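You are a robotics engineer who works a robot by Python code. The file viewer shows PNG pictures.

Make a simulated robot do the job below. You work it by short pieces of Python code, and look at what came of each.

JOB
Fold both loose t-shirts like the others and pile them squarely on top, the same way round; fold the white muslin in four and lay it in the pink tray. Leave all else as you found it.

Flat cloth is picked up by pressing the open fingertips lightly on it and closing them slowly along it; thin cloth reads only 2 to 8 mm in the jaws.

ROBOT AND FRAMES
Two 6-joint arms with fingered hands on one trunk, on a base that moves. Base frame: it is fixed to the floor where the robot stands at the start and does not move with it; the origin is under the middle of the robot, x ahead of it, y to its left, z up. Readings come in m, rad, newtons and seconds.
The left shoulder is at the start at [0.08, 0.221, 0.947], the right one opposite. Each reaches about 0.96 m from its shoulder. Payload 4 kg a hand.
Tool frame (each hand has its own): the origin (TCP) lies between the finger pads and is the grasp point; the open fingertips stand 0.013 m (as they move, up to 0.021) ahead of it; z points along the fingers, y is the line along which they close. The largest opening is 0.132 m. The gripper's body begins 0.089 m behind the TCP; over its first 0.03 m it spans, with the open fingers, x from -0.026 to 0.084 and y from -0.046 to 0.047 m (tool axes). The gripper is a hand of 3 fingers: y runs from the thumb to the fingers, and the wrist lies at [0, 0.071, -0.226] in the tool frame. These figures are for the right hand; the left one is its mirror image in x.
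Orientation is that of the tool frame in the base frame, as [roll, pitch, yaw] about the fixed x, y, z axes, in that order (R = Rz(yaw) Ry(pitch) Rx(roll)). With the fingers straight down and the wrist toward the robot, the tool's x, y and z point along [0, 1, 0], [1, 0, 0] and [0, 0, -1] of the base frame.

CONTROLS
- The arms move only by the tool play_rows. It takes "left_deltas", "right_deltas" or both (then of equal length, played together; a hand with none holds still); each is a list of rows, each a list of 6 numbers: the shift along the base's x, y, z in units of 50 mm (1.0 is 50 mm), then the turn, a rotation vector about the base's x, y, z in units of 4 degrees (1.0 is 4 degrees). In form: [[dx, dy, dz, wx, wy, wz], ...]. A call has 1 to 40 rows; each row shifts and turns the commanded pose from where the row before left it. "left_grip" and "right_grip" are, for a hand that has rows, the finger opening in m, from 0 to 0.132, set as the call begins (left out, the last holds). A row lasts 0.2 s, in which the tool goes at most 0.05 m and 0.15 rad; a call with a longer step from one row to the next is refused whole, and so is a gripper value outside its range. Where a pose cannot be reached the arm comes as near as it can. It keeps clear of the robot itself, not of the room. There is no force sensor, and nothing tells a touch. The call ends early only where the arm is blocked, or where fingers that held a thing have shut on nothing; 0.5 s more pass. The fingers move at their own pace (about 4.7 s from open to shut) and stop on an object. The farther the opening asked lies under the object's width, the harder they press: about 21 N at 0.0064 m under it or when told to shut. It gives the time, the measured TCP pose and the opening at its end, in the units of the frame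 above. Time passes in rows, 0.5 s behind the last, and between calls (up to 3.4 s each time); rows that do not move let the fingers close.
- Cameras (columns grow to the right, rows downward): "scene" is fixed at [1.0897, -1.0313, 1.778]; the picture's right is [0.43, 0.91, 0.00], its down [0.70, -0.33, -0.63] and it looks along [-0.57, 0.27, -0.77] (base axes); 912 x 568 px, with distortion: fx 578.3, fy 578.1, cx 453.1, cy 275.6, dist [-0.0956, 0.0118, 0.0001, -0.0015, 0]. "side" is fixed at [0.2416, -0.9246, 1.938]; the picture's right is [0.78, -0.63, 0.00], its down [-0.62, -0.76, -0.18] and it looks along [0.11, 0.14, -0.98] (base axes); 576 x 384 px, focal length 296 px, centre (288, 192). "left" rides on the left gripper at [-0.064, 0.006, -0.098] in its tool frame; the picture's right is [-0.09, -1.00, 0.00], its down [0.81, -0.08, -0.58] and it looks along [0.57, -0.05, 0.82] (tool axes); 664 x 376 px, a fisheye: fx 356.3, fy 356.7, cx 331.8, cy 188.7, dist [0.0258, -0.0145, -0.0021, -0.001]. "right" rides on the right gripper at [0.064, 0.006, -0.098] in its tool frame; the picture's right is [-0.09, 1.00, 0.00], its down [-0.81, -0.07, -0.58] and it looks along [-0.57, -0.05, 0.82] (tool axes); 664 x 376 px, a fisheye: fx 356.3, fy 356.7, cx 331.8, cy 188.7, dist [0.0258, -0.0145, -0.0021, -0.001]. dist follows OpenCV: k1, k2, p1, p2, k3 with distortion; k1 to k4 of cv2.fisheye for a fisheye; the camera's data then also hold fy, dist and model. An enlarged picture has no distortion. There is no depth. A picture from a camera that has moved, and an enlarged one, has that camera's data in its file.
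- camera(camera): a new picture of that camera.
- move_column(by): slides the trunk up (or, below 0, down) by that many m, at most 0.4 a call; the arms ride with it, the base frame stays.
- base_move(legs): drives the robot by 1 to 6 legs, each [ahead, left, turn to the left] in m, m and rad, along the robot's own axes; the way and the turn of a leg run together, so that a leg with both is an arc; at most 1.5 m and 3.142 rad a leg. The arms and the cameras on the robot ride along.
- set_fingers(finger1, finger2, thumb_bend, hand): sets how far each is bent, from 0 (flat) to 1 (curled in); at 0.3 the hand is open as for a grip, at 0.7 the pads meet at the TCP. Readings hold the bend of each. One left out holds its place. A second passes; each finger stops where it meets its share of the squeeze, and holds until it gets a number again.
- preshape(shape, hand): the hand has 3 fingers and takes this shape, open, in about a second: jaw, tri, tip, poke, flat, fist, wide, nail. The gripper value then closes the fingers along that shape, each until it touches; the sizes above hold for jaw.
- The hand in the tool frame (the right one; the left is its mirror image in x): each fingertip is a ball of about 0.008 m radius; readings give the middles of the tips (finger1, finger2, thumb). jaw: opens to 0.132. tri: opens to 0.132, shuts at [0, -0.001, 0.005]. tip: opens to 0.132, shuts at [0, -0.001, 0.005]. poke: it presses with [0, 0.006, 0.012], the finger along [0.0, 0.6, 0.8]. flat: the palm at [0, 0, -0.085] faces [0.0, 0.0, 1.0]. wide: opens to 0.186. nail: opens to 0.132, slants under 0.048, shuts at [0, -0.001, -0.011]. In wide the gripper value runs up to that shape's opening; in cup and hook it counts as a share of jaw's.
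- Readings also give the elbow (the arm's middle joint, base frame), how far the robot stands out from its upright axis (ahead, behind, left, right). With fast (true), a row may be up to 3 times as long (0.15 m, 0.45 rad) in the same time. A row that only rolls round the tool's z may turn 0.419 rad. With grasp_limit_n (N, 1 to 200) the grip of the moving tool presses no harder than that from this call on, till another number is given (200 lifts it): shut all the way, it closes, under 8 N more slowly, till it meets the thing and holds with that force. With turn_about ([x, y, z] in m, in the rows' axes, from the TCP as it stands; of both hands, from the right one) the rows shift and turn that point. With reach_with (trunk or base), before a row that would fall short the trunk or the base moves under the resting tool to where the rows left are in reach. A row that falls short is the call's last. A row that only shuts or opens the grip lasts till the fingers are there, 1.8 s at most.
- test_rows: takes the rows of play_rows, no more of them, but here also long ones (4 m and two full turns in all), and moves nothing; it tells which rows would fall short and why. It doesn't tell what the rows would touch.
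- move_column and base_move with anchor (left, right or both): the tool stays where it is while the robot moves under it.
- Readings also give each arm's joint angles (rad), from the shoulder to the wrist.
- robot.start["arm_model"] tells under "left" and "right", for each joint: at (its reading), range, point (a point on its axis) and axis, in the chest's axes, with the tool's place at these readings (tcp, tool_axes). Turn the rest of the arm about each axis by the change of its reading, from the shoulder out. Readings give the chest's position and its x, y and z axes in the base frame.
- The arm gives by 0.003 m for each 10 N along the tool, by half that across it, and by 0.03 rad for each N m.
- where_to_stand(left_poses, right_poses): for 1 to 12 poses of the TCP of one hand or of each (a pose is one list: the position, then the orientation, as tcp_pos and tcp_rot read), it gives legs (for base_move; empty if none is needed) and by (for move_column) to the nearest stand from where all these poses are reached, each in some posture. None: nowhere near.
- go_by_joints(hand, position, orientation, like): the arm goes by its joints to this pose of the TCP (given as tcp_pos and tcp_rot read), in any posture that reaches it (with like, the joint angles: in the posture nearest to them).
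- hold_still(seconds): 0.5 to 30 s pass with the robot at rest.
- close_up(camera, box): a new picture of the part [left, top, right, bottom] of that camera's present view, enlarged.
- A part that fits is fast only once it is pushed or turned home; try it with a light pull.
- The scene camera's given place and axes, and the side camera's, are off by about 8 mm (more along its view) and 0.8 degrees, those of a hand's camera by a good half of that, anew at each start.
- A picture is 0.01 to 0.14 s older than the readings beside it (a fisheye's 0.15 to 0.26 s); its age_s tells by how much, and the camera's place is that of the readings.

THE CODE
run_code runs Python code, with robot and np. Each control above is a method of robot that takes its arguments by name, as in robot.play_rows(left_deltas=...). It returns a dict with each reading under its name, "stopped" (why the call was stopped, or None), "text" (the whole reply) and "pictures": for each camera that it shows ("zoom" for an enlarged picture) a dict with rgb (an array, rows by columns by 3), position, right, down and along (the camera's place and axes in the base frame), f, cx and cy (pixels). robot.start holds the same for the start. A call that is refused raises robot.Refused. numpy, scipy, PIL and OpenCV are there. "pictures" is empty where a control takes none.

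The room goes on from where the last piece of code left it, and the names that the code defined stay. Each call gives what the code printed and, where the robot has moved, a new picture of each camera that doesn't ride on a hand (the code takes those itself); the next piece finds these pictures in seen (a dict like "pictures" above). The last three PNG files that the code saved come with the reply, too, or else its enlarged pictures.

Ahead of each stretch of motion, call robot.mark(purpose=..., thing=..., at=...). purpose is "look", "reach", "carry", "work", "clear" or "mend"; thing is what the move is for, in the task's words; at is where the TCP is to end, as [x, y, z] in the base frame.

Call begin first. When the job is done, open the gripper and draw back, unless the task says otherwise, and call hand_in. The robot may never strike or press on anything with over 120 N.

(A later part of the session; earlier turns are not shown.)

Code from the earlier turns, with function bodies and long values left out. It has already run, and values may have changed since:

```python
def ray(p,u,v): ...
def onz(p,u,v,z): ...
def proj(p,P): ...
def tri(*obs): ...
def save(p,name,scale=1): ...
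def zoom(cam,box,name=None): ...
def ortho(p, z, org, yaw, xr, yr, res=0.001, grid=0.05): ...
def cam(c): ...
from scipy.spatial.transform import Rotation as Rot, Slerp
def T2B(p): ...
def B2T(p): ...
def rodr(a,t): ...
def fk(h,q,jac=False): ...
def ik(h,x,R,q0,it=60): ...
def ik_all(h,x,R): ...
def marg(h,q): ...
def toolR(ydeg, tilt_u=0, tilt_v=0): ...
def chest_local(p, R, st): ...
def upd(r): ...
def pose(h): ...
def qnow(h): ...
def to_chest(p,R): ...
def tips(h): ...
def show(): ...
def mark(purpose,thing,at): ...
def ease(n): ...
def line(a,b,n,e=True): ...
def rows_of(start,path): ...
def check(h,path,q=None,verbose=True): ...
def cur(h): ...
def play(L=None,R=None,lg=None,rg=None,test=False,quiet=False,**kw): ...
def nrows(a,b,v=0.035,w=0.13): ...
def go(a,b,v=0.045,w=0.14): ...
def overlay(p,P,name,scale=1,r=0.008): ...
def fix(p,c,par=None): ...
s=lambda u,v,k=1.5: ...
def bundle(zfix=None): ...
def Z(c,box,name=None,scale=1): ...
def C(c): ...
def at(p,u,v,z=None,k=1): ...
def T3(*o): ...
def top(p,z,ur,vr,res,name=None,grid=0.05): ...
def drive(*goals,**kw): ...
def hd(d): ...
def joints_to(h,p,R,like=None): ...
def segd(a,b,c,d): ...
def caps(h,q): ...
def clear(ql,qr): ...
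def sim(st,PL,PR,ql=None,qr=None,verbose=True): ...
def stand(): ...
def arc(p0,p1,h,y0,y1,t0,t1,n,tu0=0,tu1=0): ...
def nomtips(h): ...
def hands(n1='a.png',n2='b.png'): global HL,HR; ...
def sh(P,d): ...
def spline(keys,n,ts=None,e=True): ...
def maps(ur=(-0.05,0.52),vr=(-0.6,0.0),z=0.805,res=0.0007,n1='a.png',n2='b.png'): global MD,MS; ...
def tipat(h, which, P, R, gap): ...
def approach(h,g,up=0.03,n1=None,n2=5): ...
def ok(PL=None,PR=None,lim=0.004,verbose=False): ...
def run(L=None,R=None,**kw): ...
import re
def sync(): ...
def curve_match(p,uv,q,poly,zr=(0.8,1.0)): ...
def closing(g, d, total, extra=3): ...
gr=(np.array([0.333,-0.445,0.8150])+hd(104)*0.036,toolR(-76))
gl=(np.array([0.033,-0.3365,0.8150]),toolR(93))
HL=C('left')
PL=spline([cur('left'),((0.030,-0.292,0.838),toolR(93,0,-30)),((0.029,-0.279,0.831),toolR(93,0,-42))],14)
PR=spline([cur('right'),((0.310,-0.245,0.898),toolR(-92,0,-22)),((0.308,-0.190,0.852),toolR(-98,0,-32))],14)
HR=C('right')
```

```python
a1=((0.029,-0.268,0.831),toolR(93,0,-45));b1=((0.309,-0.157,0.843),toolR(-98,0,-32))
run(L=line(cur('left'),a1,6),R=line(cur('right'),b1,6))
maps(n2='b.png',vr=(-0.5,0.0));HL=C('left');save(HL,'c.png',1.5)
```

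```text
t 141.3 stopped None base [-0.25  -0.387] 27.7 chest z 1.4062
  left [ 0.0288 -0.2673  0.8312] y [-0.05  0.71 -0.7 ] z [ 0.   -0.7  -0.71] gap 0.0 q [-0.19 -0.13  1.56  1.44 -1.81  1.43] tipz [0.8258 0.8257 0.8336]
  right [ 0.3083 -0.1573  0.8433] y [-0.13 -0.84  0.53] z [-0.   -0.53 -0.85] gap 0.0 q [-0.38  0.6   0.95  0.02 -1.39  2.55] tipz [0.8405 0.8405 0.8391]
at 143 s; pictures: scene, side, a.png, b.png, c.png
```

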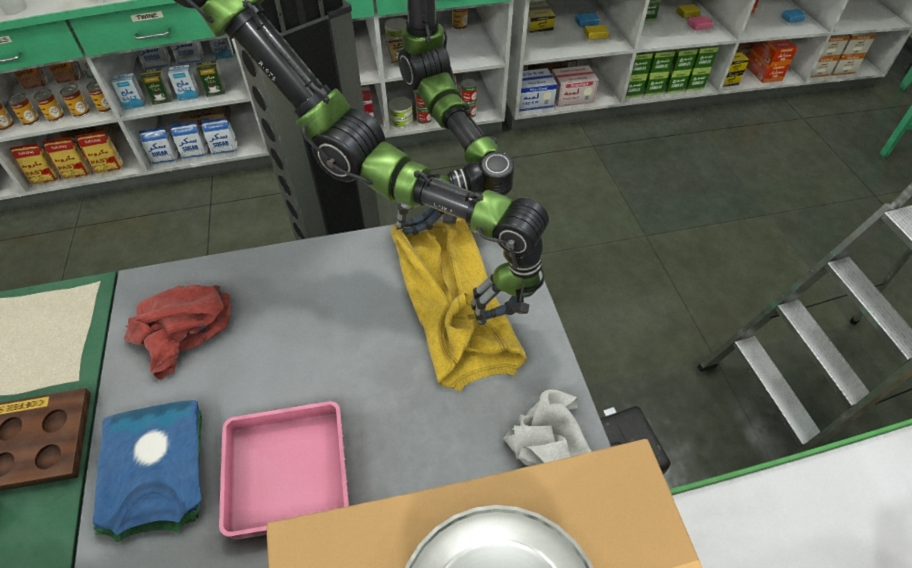

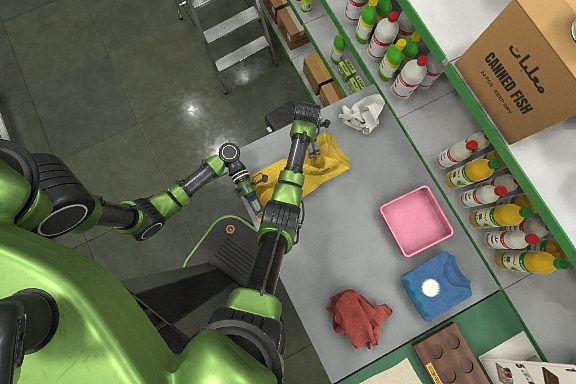

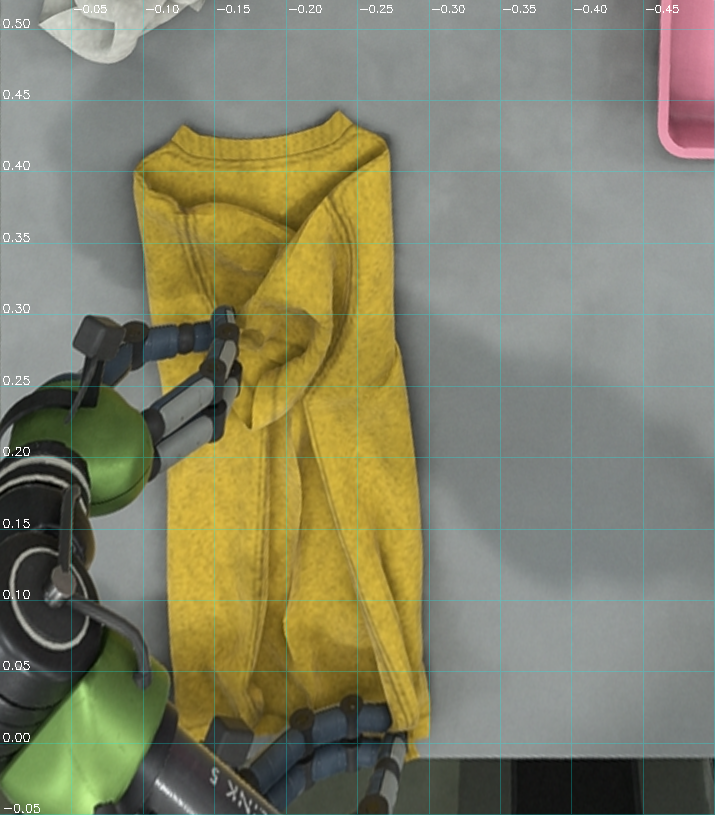

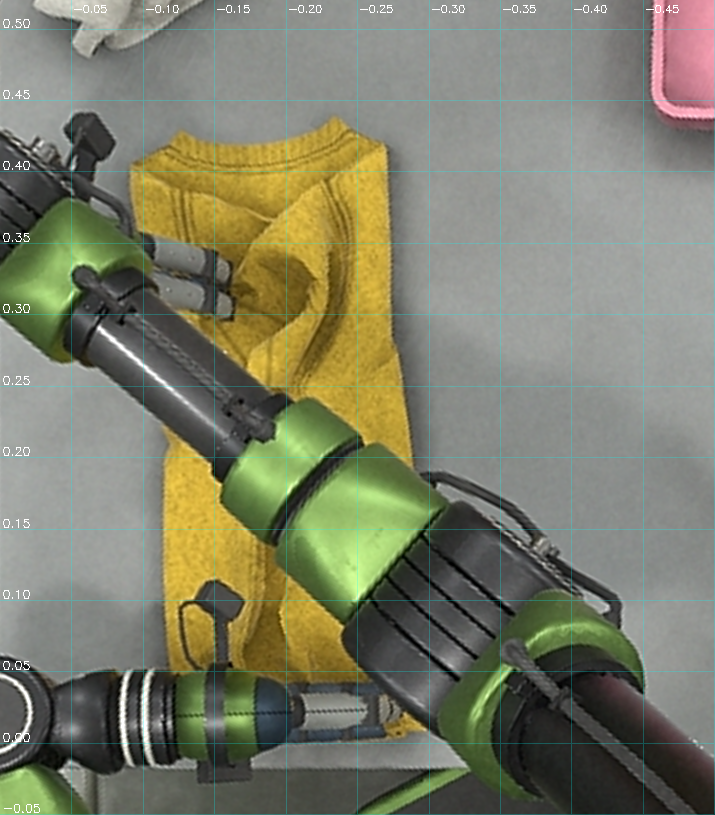

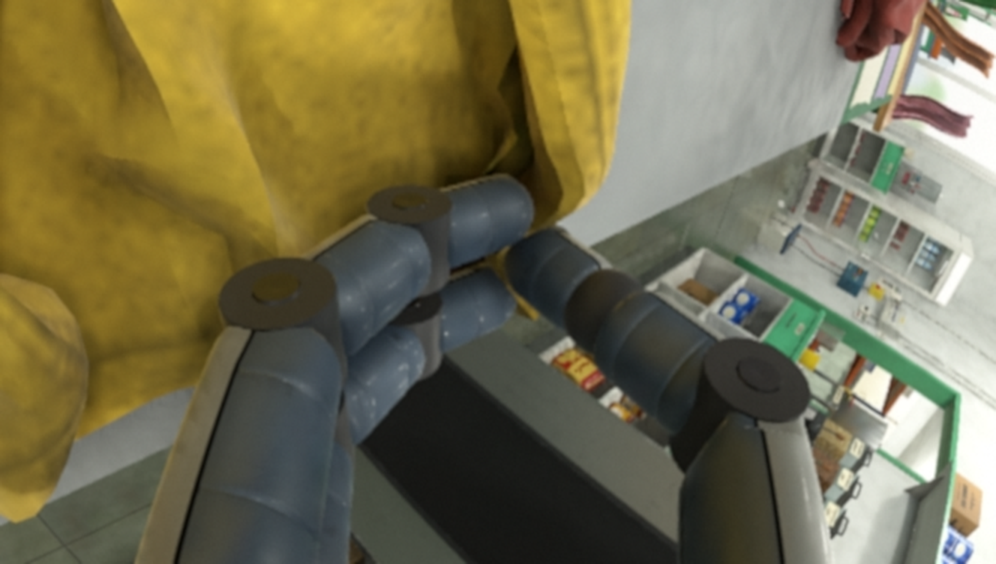

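```python
mark('clear','yellow t-shirt',(0.32,-0.13,0.91))
a1=cur('left');b1=cur('right')
a2=sh(a1,(0,0.003,0.007));b2=sh(b1,(0,0.002,0.006))
PL=line(a1,a2,5,False)+line(a2,((0.03,-0.20,0.895),toolR(93,0,-22)),9)
PR=line(b1,b2,5,False)+line(b2,((0.31,-0.135,0.905),toolR(-90,8,-12)),9)
run(L=PL,R=PR,lg=0.028,rg=0.028)
maps(n2='b.png',vr=(-0.5,0.0));Z('scene',[350,205,560,400],'c.png');
```

```text
t 146.5 stopped None base [-0.25  -0.387] 27.7 chest z 1.4062
  left [ 0.0296 -0.199   0.8958] y [-0.05  0.93 -0.37] z [-0.   -0.37 -0.93] gap 0.0276 q [-0.16 -0.14  1.96  1.14 -1.94  1.69] tipz [0.8831 0.883  0.9011]
  right [ 0.3095 -0.1353  0.9054] y [-0.01 -0.98  0.21] z [ 0.14 -0.21 -0.97] gap 0.028 q [-0.34  0.42  1.44  0.24 -1.42  2.36] tipz [0.9068 0.9042 0.8975]
at 146 s; pictures: scene, side, a.png, b.png, c.png
```

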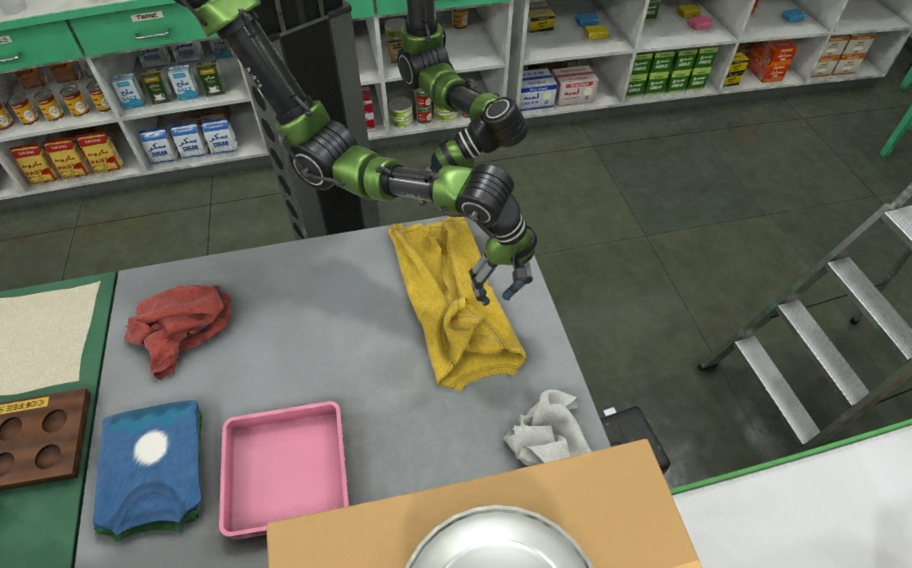

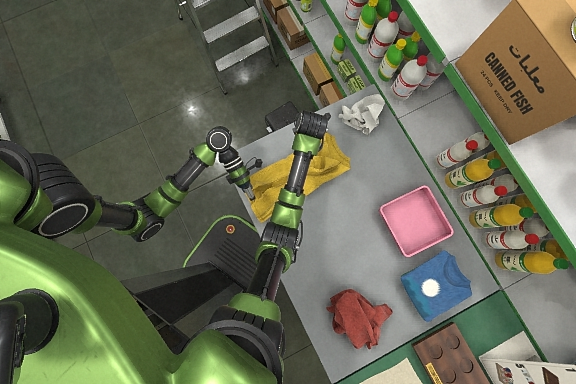

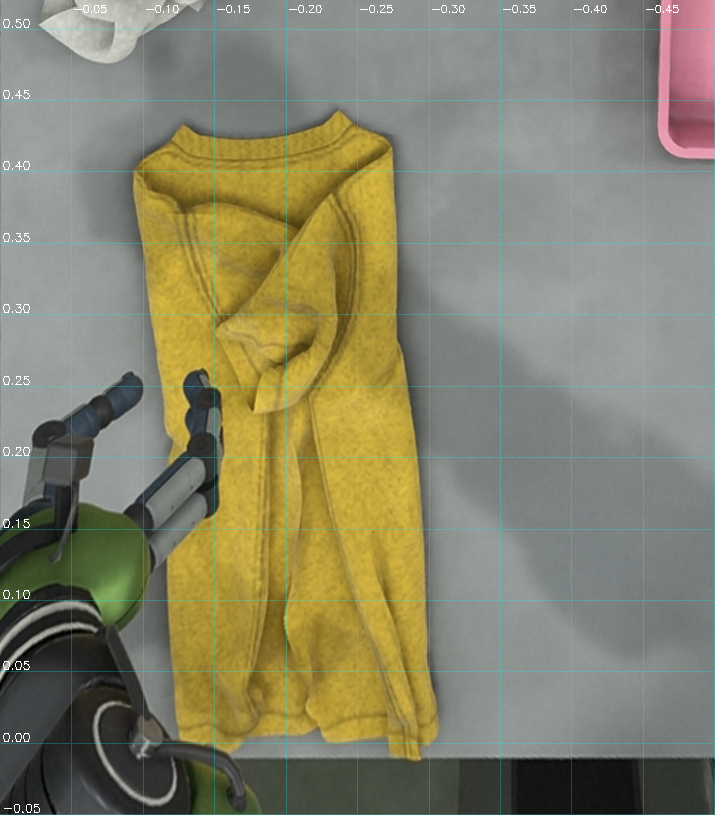

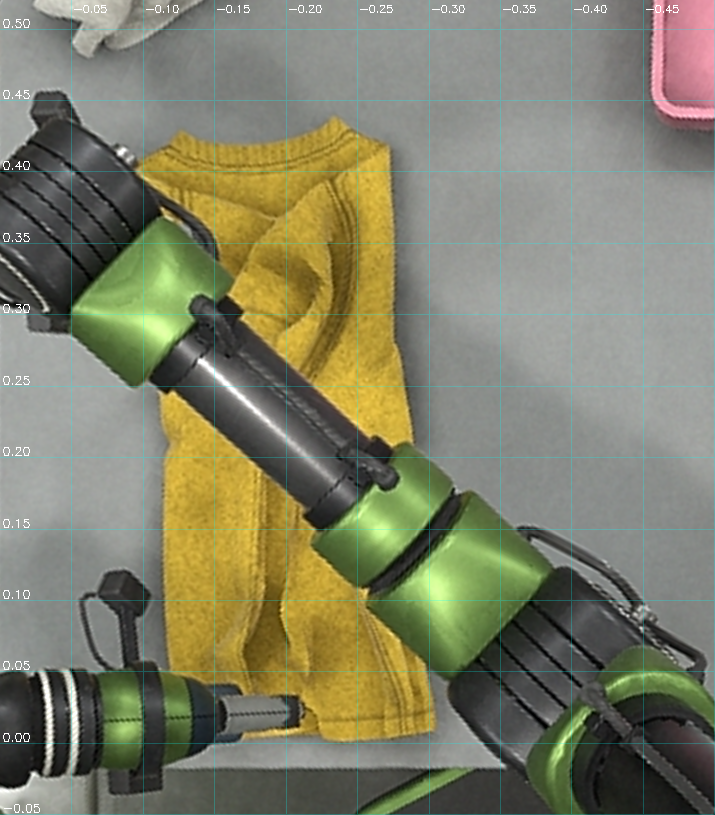

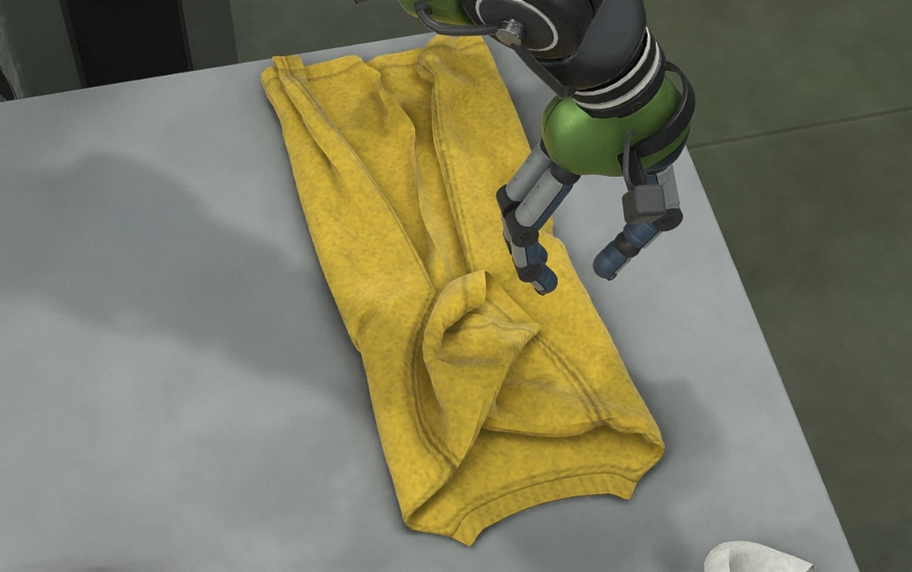

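```python
def halfpath(p0,p1,h,y0,y1,t0,t1,n,tv=0): return arc(p0,p1,h,y0,y1,tv,tv,n,t0,t1)
for st in[(-0.25,-0.39,10,1.45),(-0.25,-0.39,5,1.45),(-0.25,-0.39,10,1.47)]:
    print(st)
    sim(st,halfpath((0.035,-0.150,0.82),(0.39,-0.122,0.84),0.15,155,150,0,15,16),halfpath((0.035,-0.281,0.82),(0.39,-0.253,0.84),0.15,-15,-20,0,30,16,5))
    W=np.array([0.33,-0.26,0.826])
    P=[(W-hd(a)*0.07,toolR(a)) for a in np.linspace(-86,94,19)]
    sim(st,None,P)
```

```text
(-0.25, -0.39, 10, 1.45)
  left err 0.000 qmin [-0.03 -0.53  1.18  0.42 -1.34  2.11] qmax [ 0.04  0.31  2.26  0.66 -0.76  2.53] elbow z 1.07
  right err 0.055 qmin [-0.69 -0.06  0.92  0.34 -1.97  0.77] qmax [-0.38  0.53  1.91  0.69 -1.42  1.32] elbow z 1.07
  clear [ 0.007  0.007  0.003 -0.002  0.001  0.006  0.007  0.007]
  right err 0.024 qmin [-0.45  0.62  0.71 -0.58 -1.97 -0.99] qmax [-0.45  0.62  0.72  0.72 -1.04  1.86] elbow z 1.17
(-0.25, -0.39, 5, 1.45)
  left err 0.000 qmin [ 0.07 -0.58  1.27  0.44 -1.35  2.11] qmax [ 0.17  0.25  2.3   0.66 -0.79  2.51] elbow z 1.07
  right err 0.052 qmin [-0.76 -0.01  0.77  0.34 -1.97  0.75] qmax [-0.47  0.62  1.85  0.69 -1.36  1.3 ] elbow z 1.08
  clear [ 0.007  0.007  0.003 -0.002  0.002  0.006  0.007  0.007]
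  right err 0.000 qmin [-0.53  0.75  0.46 -0.58 -1.92 -0.93] qmax [-0.53  0.76  0.48  0.75 -0.96  1.77] elbow z 1.20
(-0.25, -0.39, 10, 1.47)
  left err 0.000 qmin [-0.03 -0.52  1.1   0.43 -1.28  2.04] qmax [ 0.04  0.33  2.21  0.71 -0.71  2.5 ] elbow z 1.09
  right err 0.036 qmin [-0.69 -0.06  0.82  0.35 -1.97  0.75] qmax [-0.38  0.55  1.86  0.69 -1.35  1.28] elbow z 1.09
  clear [ 0.007  0.007  0.006 -0.     0.004  0.006  0.007  0.007]
  right err 0.000 qmin [-0.45  0.67  0.55 -0.58 -1.93 -0.93] qmax [-0.45  0.67  0.57  0.75 -0.97  1.78] elbow z 1.20
at 146 s; pictures: none, as the robot has not moved
```

```python
gl=(np.array([0.026,-0.1395,0.8175]),toolR(94));gr=(np.array([0.028,-0.2865,0.8165]),toolR(-86))
st=(-0.25,-0.39,8,1.406)
sim(st,halfpath(gl[0],(0.39,-0.122,0.84),0.15,94,94,0,5,16),halfpath(gr[0],(0.39,-0.253,0.84),0.15,-86,-86,0,5,16))
mark('reach','yellow t-shirt, hem corners',gl[0])
drive((-0.25,-0.39,8))
PL=approach('left',gl,0.04,14);PR=approach('right',gr,0.04,14)
ok(PL,PR,verbose=True)
```

```text
left err 0.056 qmin [ 0.05 -0.37  0.94  0.7  -1.97  1.4 ] qmax [ 0.25  0.59  2.23  0.84 -1.55  1.83] elbow z 1.03
  right err 0.000 qmin [-0.8  -0.22  0.9   0.45 -1.67  1.82] qmax [-0.35  0.61  2.12  0.64 -1.2   2.44] elbow z 1.03
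  clear [-0.002 -0.003  0.005  0.01  -0.008 -0.016 -0.017 -0.017]
t 148.1 stopped None base [-0.255 -0.39 ] 7.6 chest z 1.4062
  left [ 0.0756 -0.31    0.8954] y [ 0.27  0.89 -0.38] z [-0.13 -0.35 -0.93] gap 0.0276 q [-0.16 -0.14  1.96  1.14 -1.94  1.69] tipz [0.8827 0.8825 0.9007]
  right [ 0.361  -0.3463  0.9055] y [-0.35 -0.91  0.21] z [ 0.06 -0.24 -0.97] gap 0.028 q [-0.34  0.42  1.44  0.24 -1.42  2.36] tipz [0.907  0.9043 0.8975]
left [-0.15 -0.38  1.96  0.69 -1.96  1.4 ] [ 0.24 -0.14  2.17  1.13 -1.85  1.69]
right [-0.8  -0.22  1.46  0.25 -1.46  2.36] [-0.35  0.4   2.04  0.47 -1.18  2.42]
clear -0.006
at 148 s; pictures: scene, side
```

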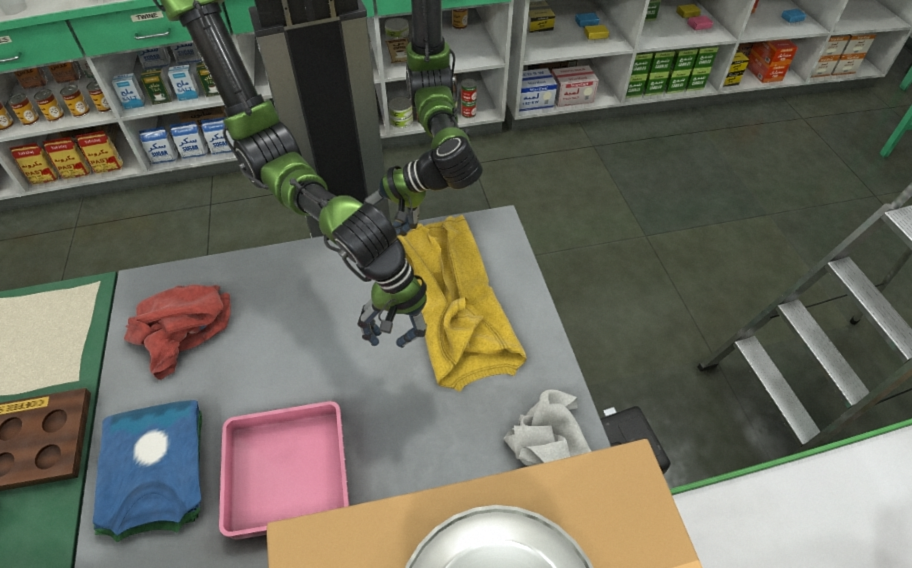

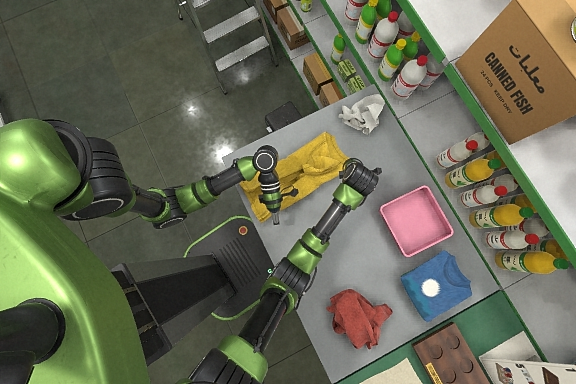

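```python
GAP={'left':0.03,'right':0.03}
def caps(h,q):
    x,R,P=fk(h,q);sx=1 if h=='right' else -1;g=0.040+GAP[h]/3
    pal=x+R@[0,0,-0.115];camp=x+R@[sx*0.064,0,-0.105]
    return [(P[1],P[2],0.055),(P[2],P[4],0.048),(P[4],P[4]+1e-4,0.062),(P[4],pal,0.046),(x+R@[0,0,-0.08],x+R@[0,0,-0.01],0.022),(x+R@[0,g,-0.04],x+R@[0,-g,-0.04],0.014),(camp,camp+1e-4,0.022)]
def clear(ql,qr,who=False):
    v=[(segd(a,b,c,d)-r-s_,i,j) for i,(a,b,r) in enumerate(caps('left',ql)) for j,(c,d,s_) in enumerate(caps('right',qr))]
    return min(v) if who else min(v)[0]
PL=spline([cur('left'),((0.04,-0.19,0.885),toolR(90,3,-10)),sh(gl,(0,0,0.035))],12);PL+=line(PL[-1],gl,5)
PR=spline([cur('right'),((0.17,-0.335,0.90),toolR(-95,2,-5)),sh(gr,(0,0,0.04))],12);PR+=line(PR[-1],gr,5)
print(ok(PL,PR,verbose=True));play(L=PL,R=PR,test=True)
def keypath(keys,n): return spline(keys,n)
KL=[((0.026,-0.1455,0.8175),toolR(94)),((0.075,-0.142,0.905),toolR(100,18,-4)),((0.22,-0.131,0.965),toolR(100,22,-4)),((0.345,-0.122,0.905),toolR(96,14,-4)),((0.385,-0.119,0.845),toolR(94,8,-4))]
KR=[((0.028,-0.2805,0.8165),toolR(-86)),((0.082,-0.277,0.905),toolR(-86,14,4)),((0.229,-0.266,0.965),toolR(-86,18,4)),((0.354,-0.257,0.905),toolR(-86,14,4)),((0.394,-0.254,0.845),toolR(-86,8,4))]
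o=sim(stand(),spline(KL,24),spline(KR,24))
print([clear(a,b,True) for a,b in zip(o['left'],o['right'])][::6])
```

```text
left [-0.14 -0.38  1.98  0.69 -1.97  1.4 ] [ 0.25 -0.15  2.19  1.12 -1.85  1.69]
right [-0.8  -0.22  1.49  0.26 -1.53  2.33] [-0.35  0.39  2.05  0.47 -1.18  2.42]
clear 0.02
True
every row is in reach
left fingertips at the last pose, as now bent (base frame): [[0.274, -0.611, 0.812], [0.25, -0.607, 0.812], [0.256, -0.653, 0.813]]
right fingertips at the last pose, as now bent (base frame): [[0.239, -0.798, 0.811], [0.215, -0.795, 0.811], [0.233, -0.752, 0.812]]
  left err 0.000 qmin [ 0.09 -0.42  0.99  0.7  -1.84  1.35] qmax [ 0.34  0.55  2.27  0.91 -1.57  1.61] elbow z 1.03
  right err 0.000 qmin [-0.82 -0.22  0.95  0.34 -1.42  1.75] qmax [-0.33  0.58  2.14  0.7  -1.17  2.39] elbow z 1.03
  clear [0.008 0.01  0.013 0.014 0.014 0.013 0.013 0.013]
[(np.float64(0.00802743275290299), 5, 5), (np.float64(0.01256186802388337), 5, 5), (np.float64(0.01366514019596604), 5, 5), (np.float64(0.01317077266323472), 5, 5)]
at 148 s; pictures: scene, side
```

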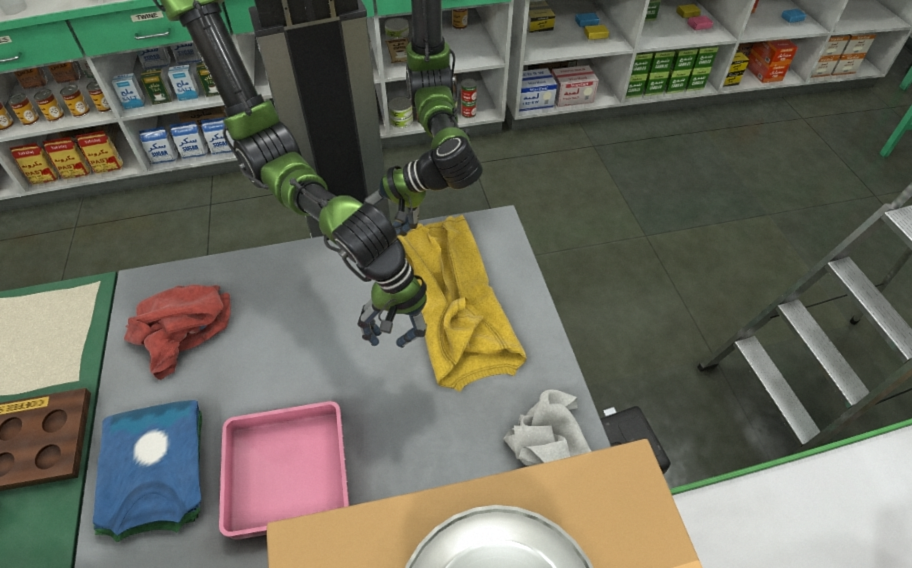

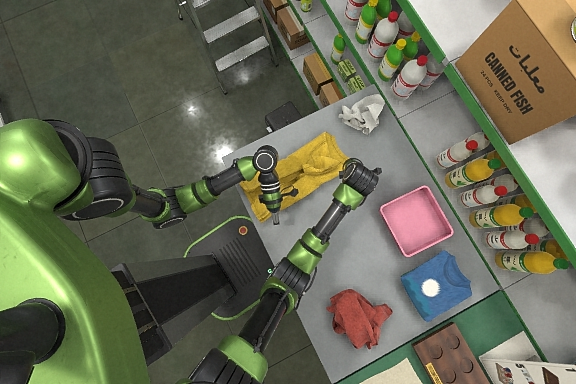

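```python
PL=spline([cur('left'),((0.04,-0.19,0.885),toolR(94,8,-10)),(gl[0]+[0,0,0.035],toolR(96,6))],12);PL+=line(PL[-1],gl,5)
run(L=PL,R=PR)
hands()
```

```text
clear 0.019
t 150.4 stopped None base [-0.255 -0.39 ] 7.6 chest z 1.4062
  left [ 0.0322 -0.1636  0.8738] y [-0.08  0.99 -0.11] z [ 0.13 -0.1  -0.99] gap 0.0276 q [ 0.28 -0.43  2.23  0.84 -1.87  1.44] tipz [0.8683 0.8649 0.8727]
  right [ 0.0945 -0.315   0.8819] y [-0.01 -1.    0.04] z [ 0.02 -0.04 -1.  ] gap 0.028 q [-0.62 -0.14  2.06  0.45 -1.43  2.38] tipz [0.8782 0.8781 0.8777]
at 150 s; pictures: scene, side, a.png, b.png
```

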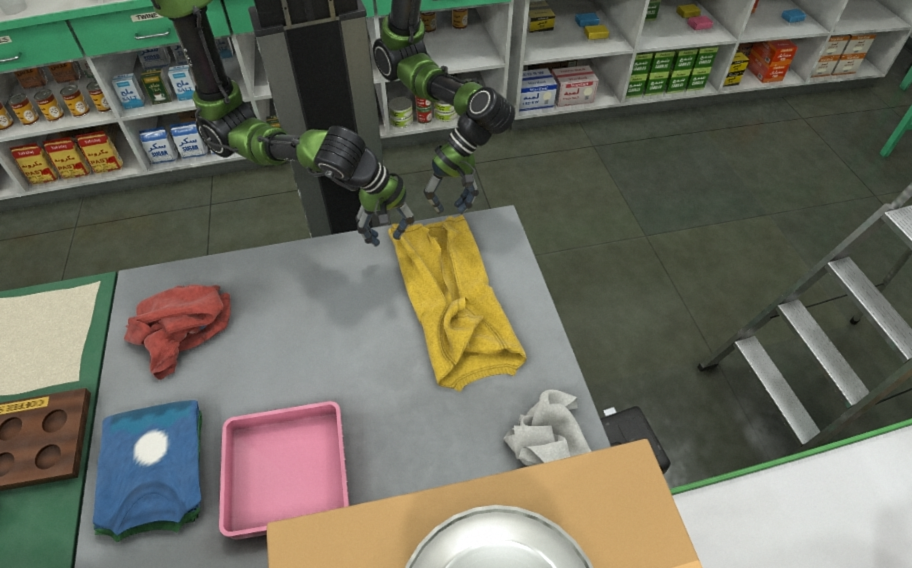

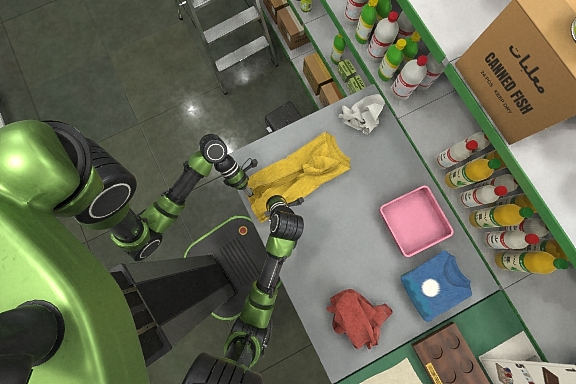

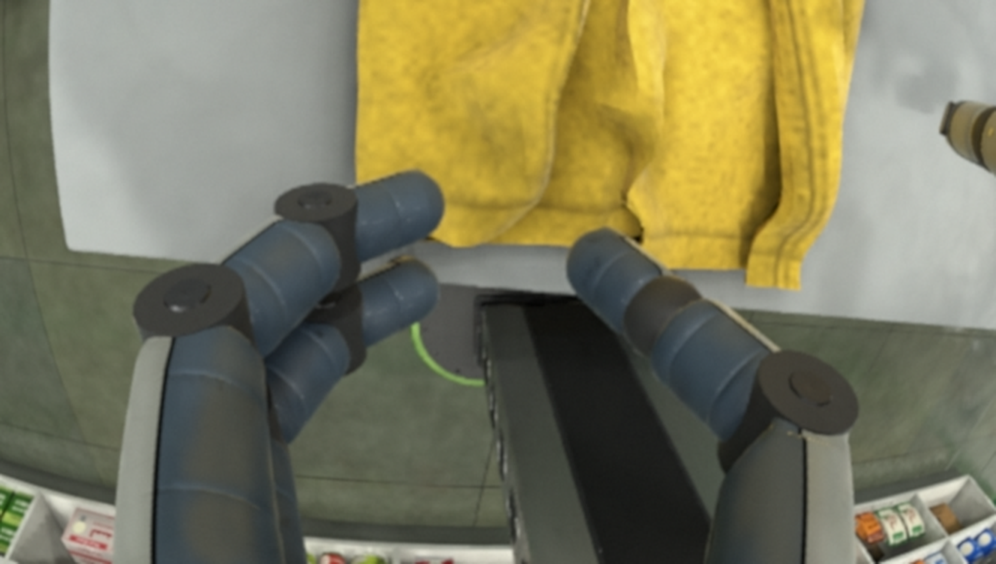

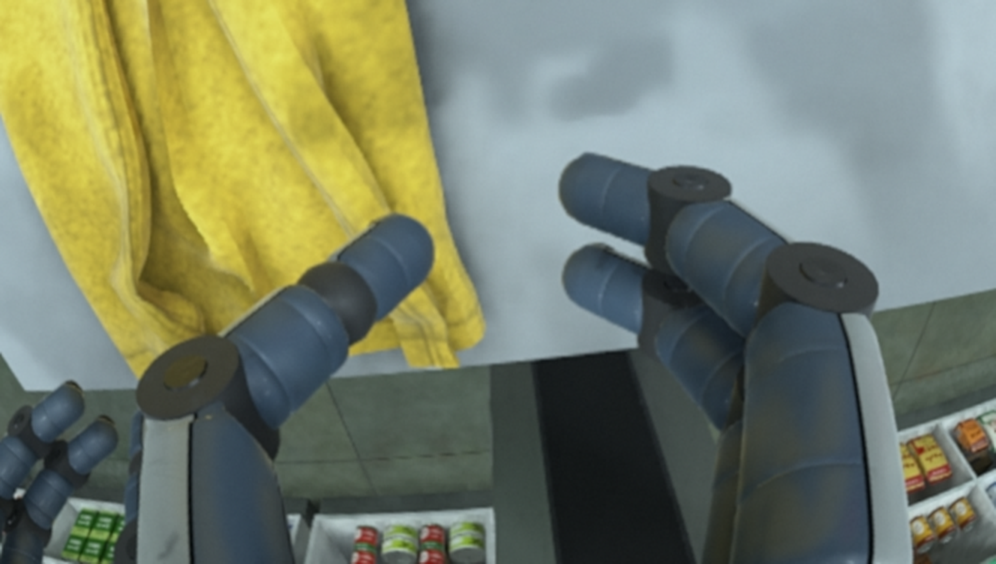

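```python
_play=play
def play(L=None,R=None,**kw):
    r=_play(L=L,R=R,**kw)
    if r is not None:
        for h,P in(('left',L),('right',R)):
            if P is not None and (np.linalg.norm(pose(h)[0]-P[-1][0])>0.006 or np.linalg.norm(Rot.from_matrix(pose(h)[1]@P[-1][1].T).as_rotvec())>0.03):
                print('OFF',h,np.round(pose(h)[0]-P[-1][0],4),[l for l in r['text'].split('\n') if not re.match(r'(left|right)_|time_s|trunk|robot x|stands|chest',l)]);sync()
    return r
def run(L=None,R=None,pre=True,**kw):
    assert ok(L,R),'path not fit'
    if pre:
        n=max(len(x) for x in(L,R) if x is not None)
        t=robot.test_rows(**{h+'_deltas':rows_of(cur(h),(list(P)+[P[-1]]*(n-len(P)))[:40]) for h,P in(('left',L),('right',R)) if P is not None})['text']
        assert t.startswith('every row is in reach'),t[:700]
    return play(L=L,R=R,**kw)
sync()
PL=line(cur('left'),(gl[0]+[0,0,0.025],toolR(96,4)),6);PL+=line(PL[-1],gl,5)
PR=line(cur('right'),sh(gr,(0,0,0.035)),6);PR+=line(PR[-1],gr,5)
play(L=PL,R=PR,test=True);ok(PL,PR,verbose=True)
```

```text
resynced left [ 0.0324 -0.1636  0.8732]
resynced right [ 0.0948 -0.3145  0.8813]
every row is in reach
left fingertips at the last pose, as now bent (base frame): [[0.274, -0.61, 0.813], [0.25, -0.607, 0.813], [0.256, -0.653, 0.814]]
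right fingertips at the last pose, as now bent (base frame): [[0.239, -0.798, 0.812], [0.215, -0.795, 0.812], [0.233, -0.752, 0.813]]
left [ 0.25 -0.43  2.05  0.69 -1.87  1.4 ] [ 0.27 -0.37  2.22  0.83 -1.84  1.44]
right [-0.8  -0.22  1.93  0.45 -1.42  2.37] [-0.63 -0.14  2.05  0.47 -1.19  2.42]
clear 0.019
at 150 s; pictures: scene, side
```

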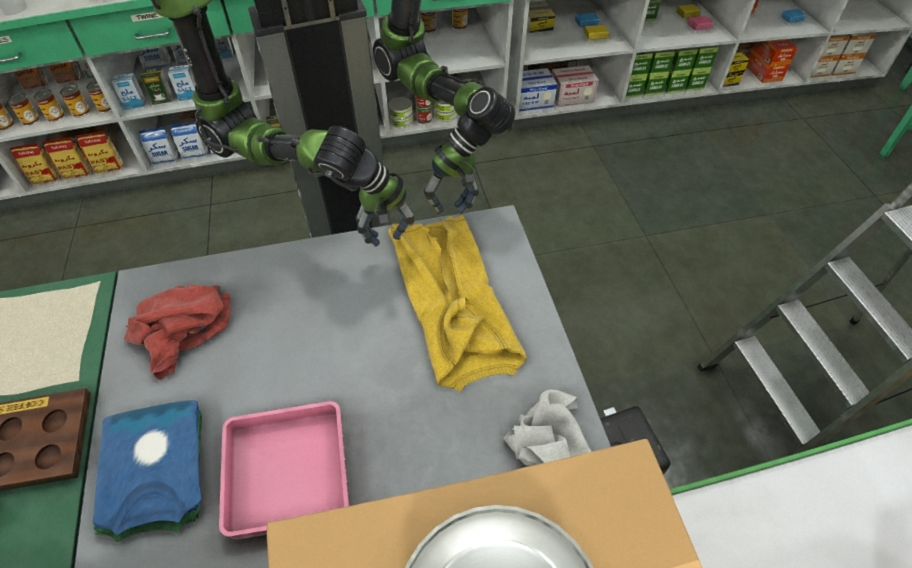

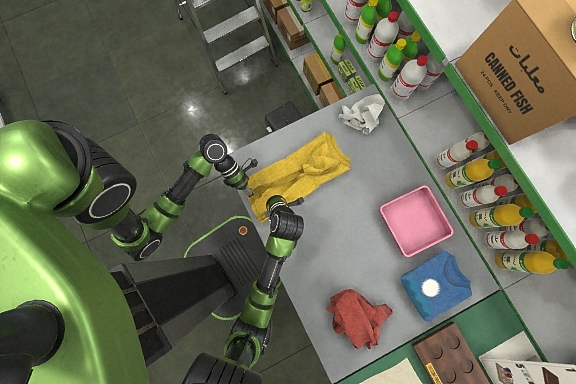

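```python
run(L=PL,R=PR)
hands()
```

```text
clear 0.019
t 153.1 stopped None base [-0.255 -0.39 ] 7.6 chest z 1.4062
  left [ 0.0261 -0.1396  0.8185] y [-0.06  1.   -0.  ] z [-0. -0. -1.] gap 0.0276 q [ 0.25 -0.37  2.06  0.69 -1.86  1.4 ] tipz [0.8138 0.8134 0.8148]
  right [ 0.0277 -0.2866  0.8172] y [ 0.07 -1.   -0.  ] z [-0.  0. -1.] gap 0.028 q [-0.8  -0.22  1.94  0.47 -1.19  2.37] tipz [0.8122 0.8127 0.8139]
at 153 s; pictures: scene, side, a.png, b.png
```

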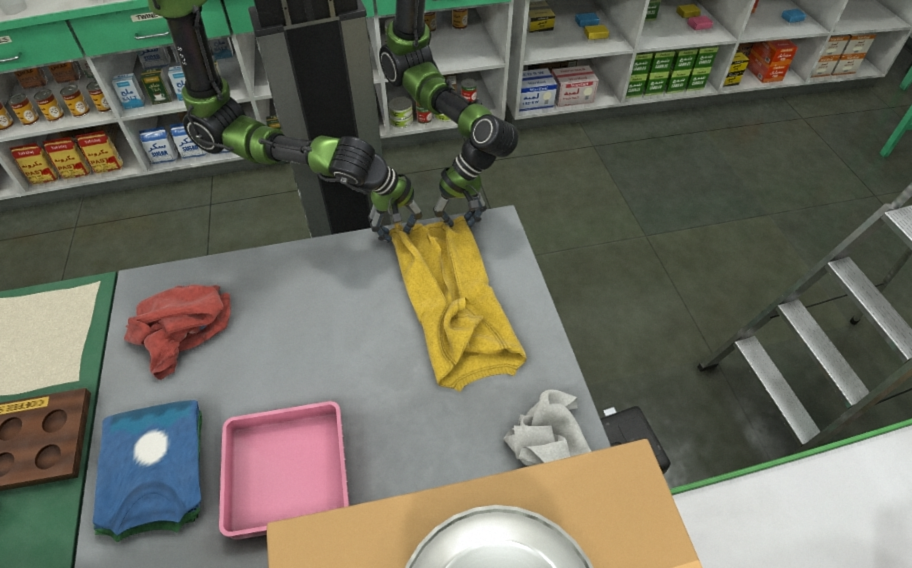

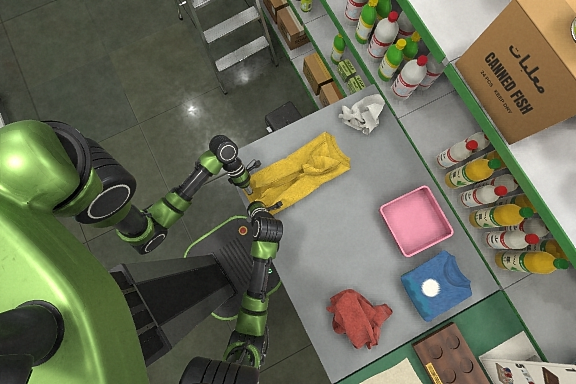

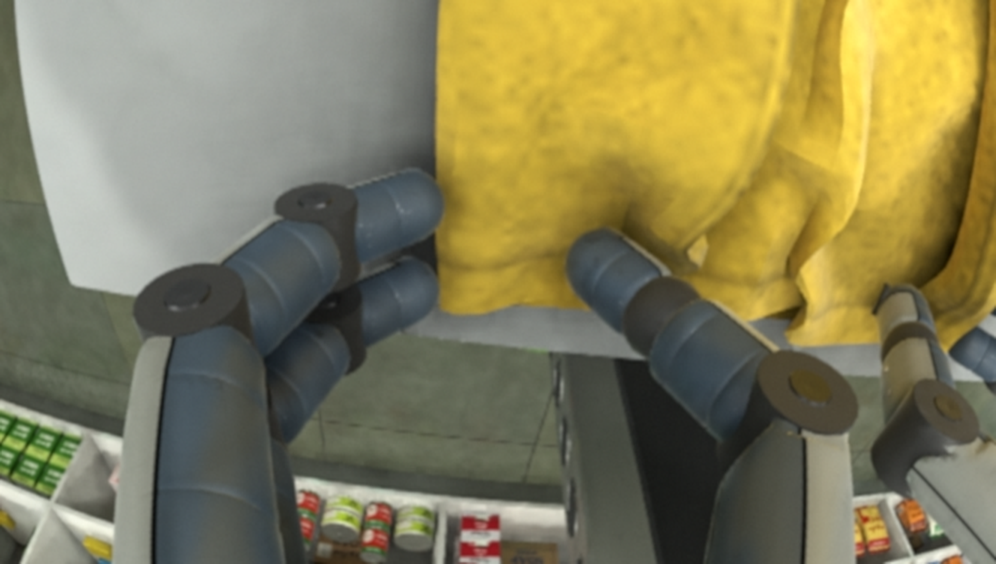

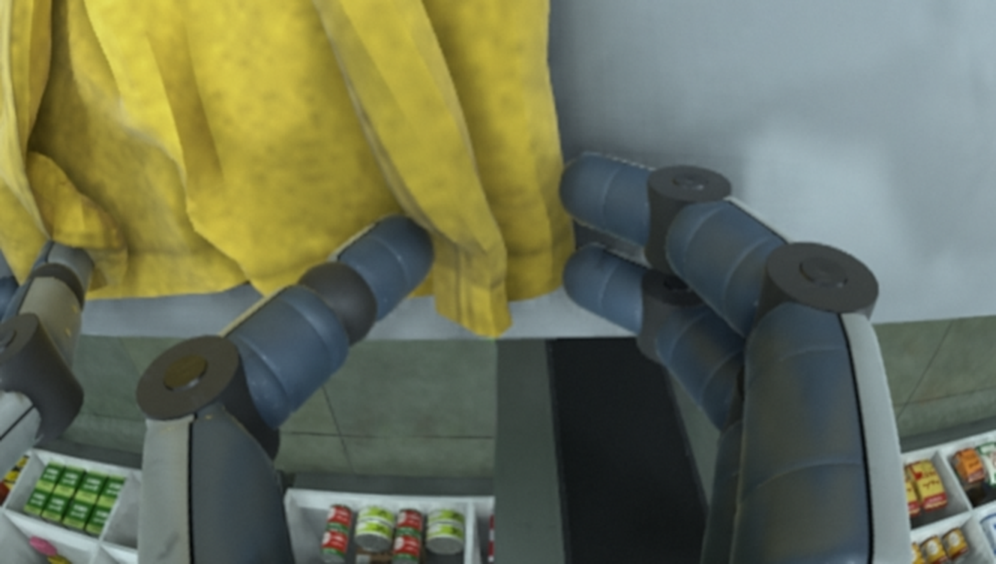

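```python
mark('work','yellow t-shirt, fold in half',(0.39,-0.19,0.845))
GAP.update(left=0.01,right=0.01)
PL=closing(gl,hd(-86),0.003,6);PR=closing(gr,hd(94),0.003,6)
KL=[PL[-1],((0.062,-0.140,0.880),toolR(98,10,-2))];KR=[PR[-1],((0.068,-0.280,0.880),toolR(-86,8,2))]
PL+=line(*KL,8);PR+=line(*KR,8)
run(L=PL,R=PR,lg=0,rg=0)
hands();Z('scene',[350,180,560,400],'c.png');
```

```text
clear 0.027
t 156.6 stopped None base [-0.255 -0.39 ] 7.6 chest z 1.4062
  left [ 0.062  -0.1402  0.8804] y [-0.13  0.99 -0.06] z [ 0.17 -0.04 -0.98] gap 0.0 q [ 0.29 -0.37  2.22  0.8  -1.84  1.45] tipz [0.877  0.8723 0.8772]
  right [ 0.0681 -0.2804  0.8811] y [ 0.07 -1.   -0.03] z [ 0.14  0.04 -0.99] gap 0.0 q [-0.77 -0.19  2.08  0.4  -1.27  2.36] tipz [0.8772 0.8735 0.8759]
at 157 s; pictures: scene, side, a.png, b.png, c.png
```

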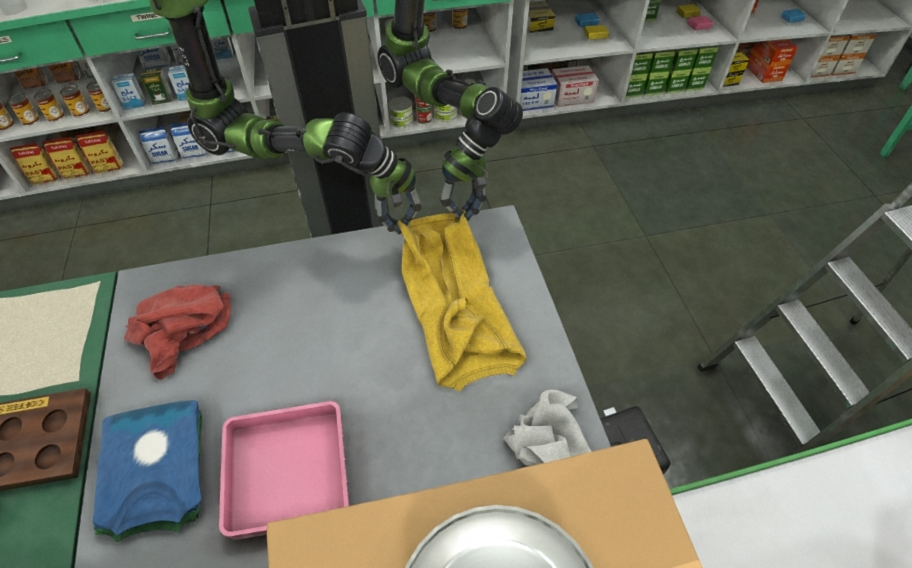

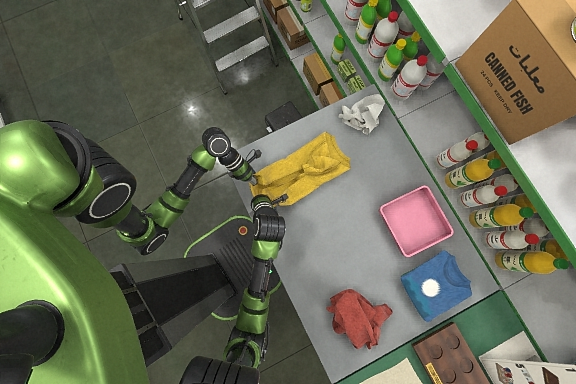

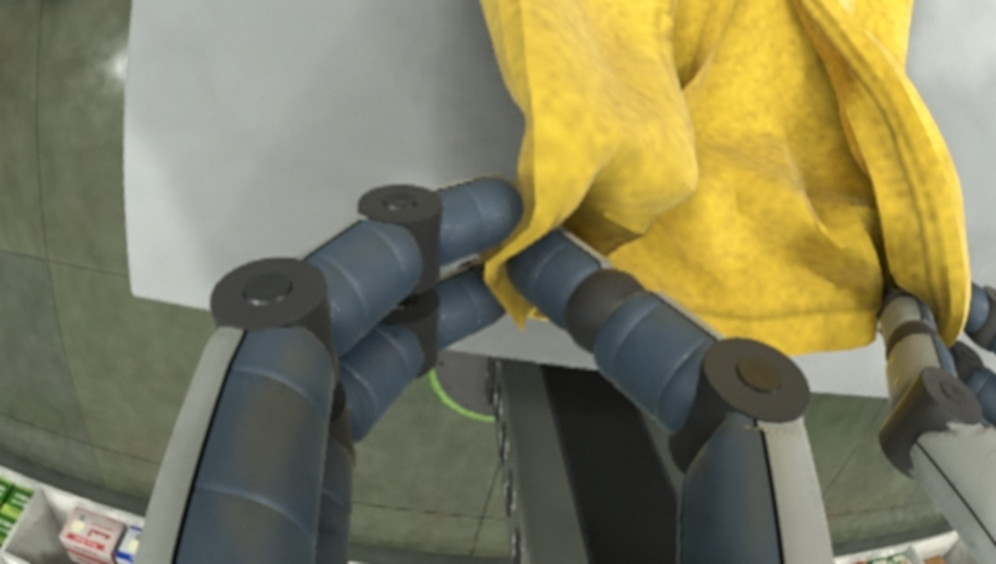

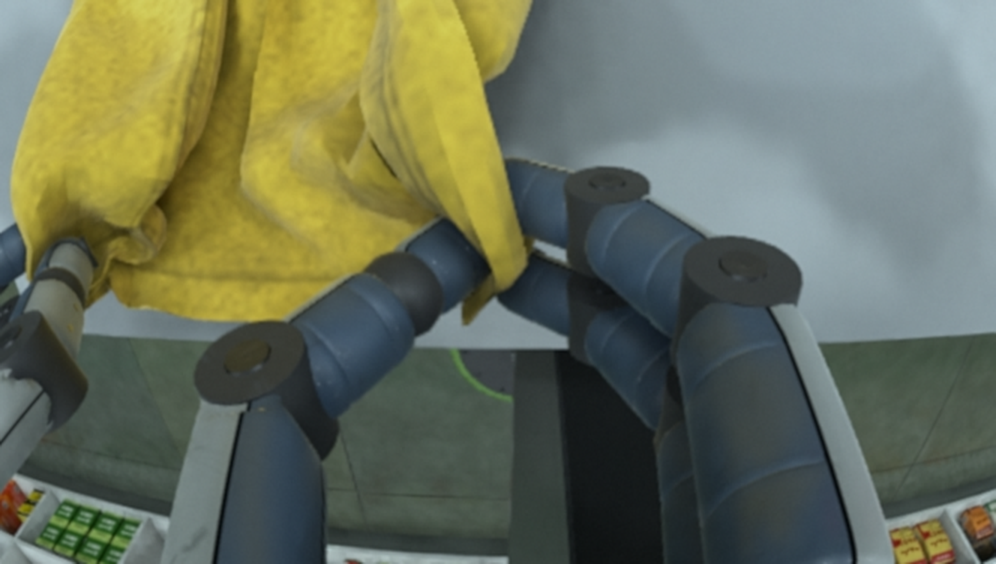

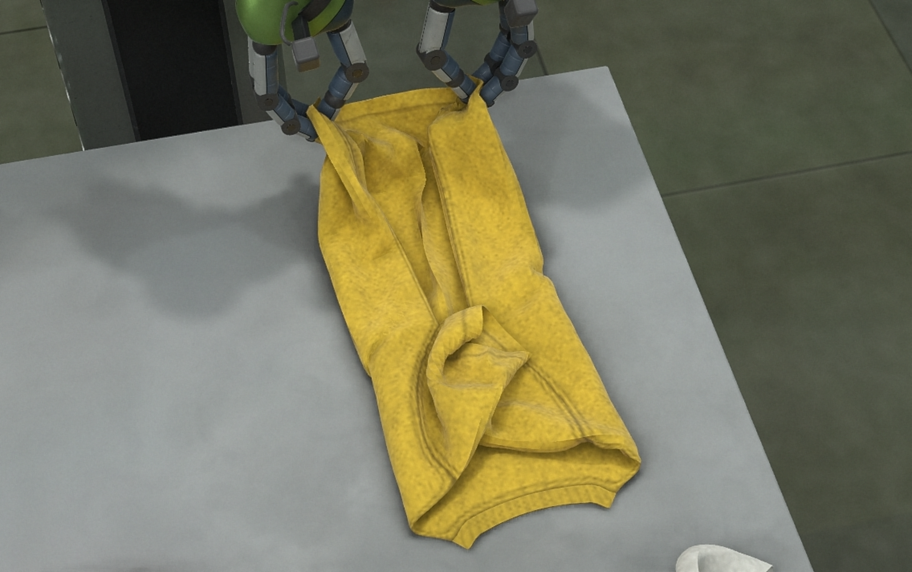

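```python
def pair(u,z,lean,w=0.071,tv=3):
    vc=-0.214+0.0735*u
    return ((u-0.005,vc+w,z),toolR(97,lean,-tv)),((u+0.005,vc-w,z),toolR(-86,lean,tv))
K=[pair(0.135,0.948,20),pair(0.24,0.975,22),pair(0.335,0.930,16),pair(0.378,0.868,8)]
PL=spline([cur('left')]+[k[0] for k in K],24);PR=spline([cur('right')]+[k[1] for k in K],24)
run(L=PL,R=PR)
maps(n2='b.png',vr=(-0.45,0.0),ur=(0.1,0.52),res=0.0006,z=0.81);HL=C('left');save(HL,'c.png',1.5)
```

```text
clear 0.029
t 162.0 stopped None base [-0.255 -0.39 ] 7.6 chest z 1.4062
  left [ 0.3727 -0.1148  0.8681] y [-0.12  0.99 -0.07] z [ 0.14 -0.05 -0.99] gap 0.0 q [ 0.1   0.47  1.21  0.78 -1.62  1.48] tipz [0.8643 0.8603 0.8649]
  right [ 0.3832 -0.2575  0.8685] y [ 0.08 -1.   -0.04] z [ 0.14  0.05 -0.99] gap 0.0 q [-0.34  0.51  1.15  0.65 -1.27  1.84] tipz [0.8645 0.8608 0.8635]
at 162 s; pictures: scene, side, a.png, b.png, c.png
```

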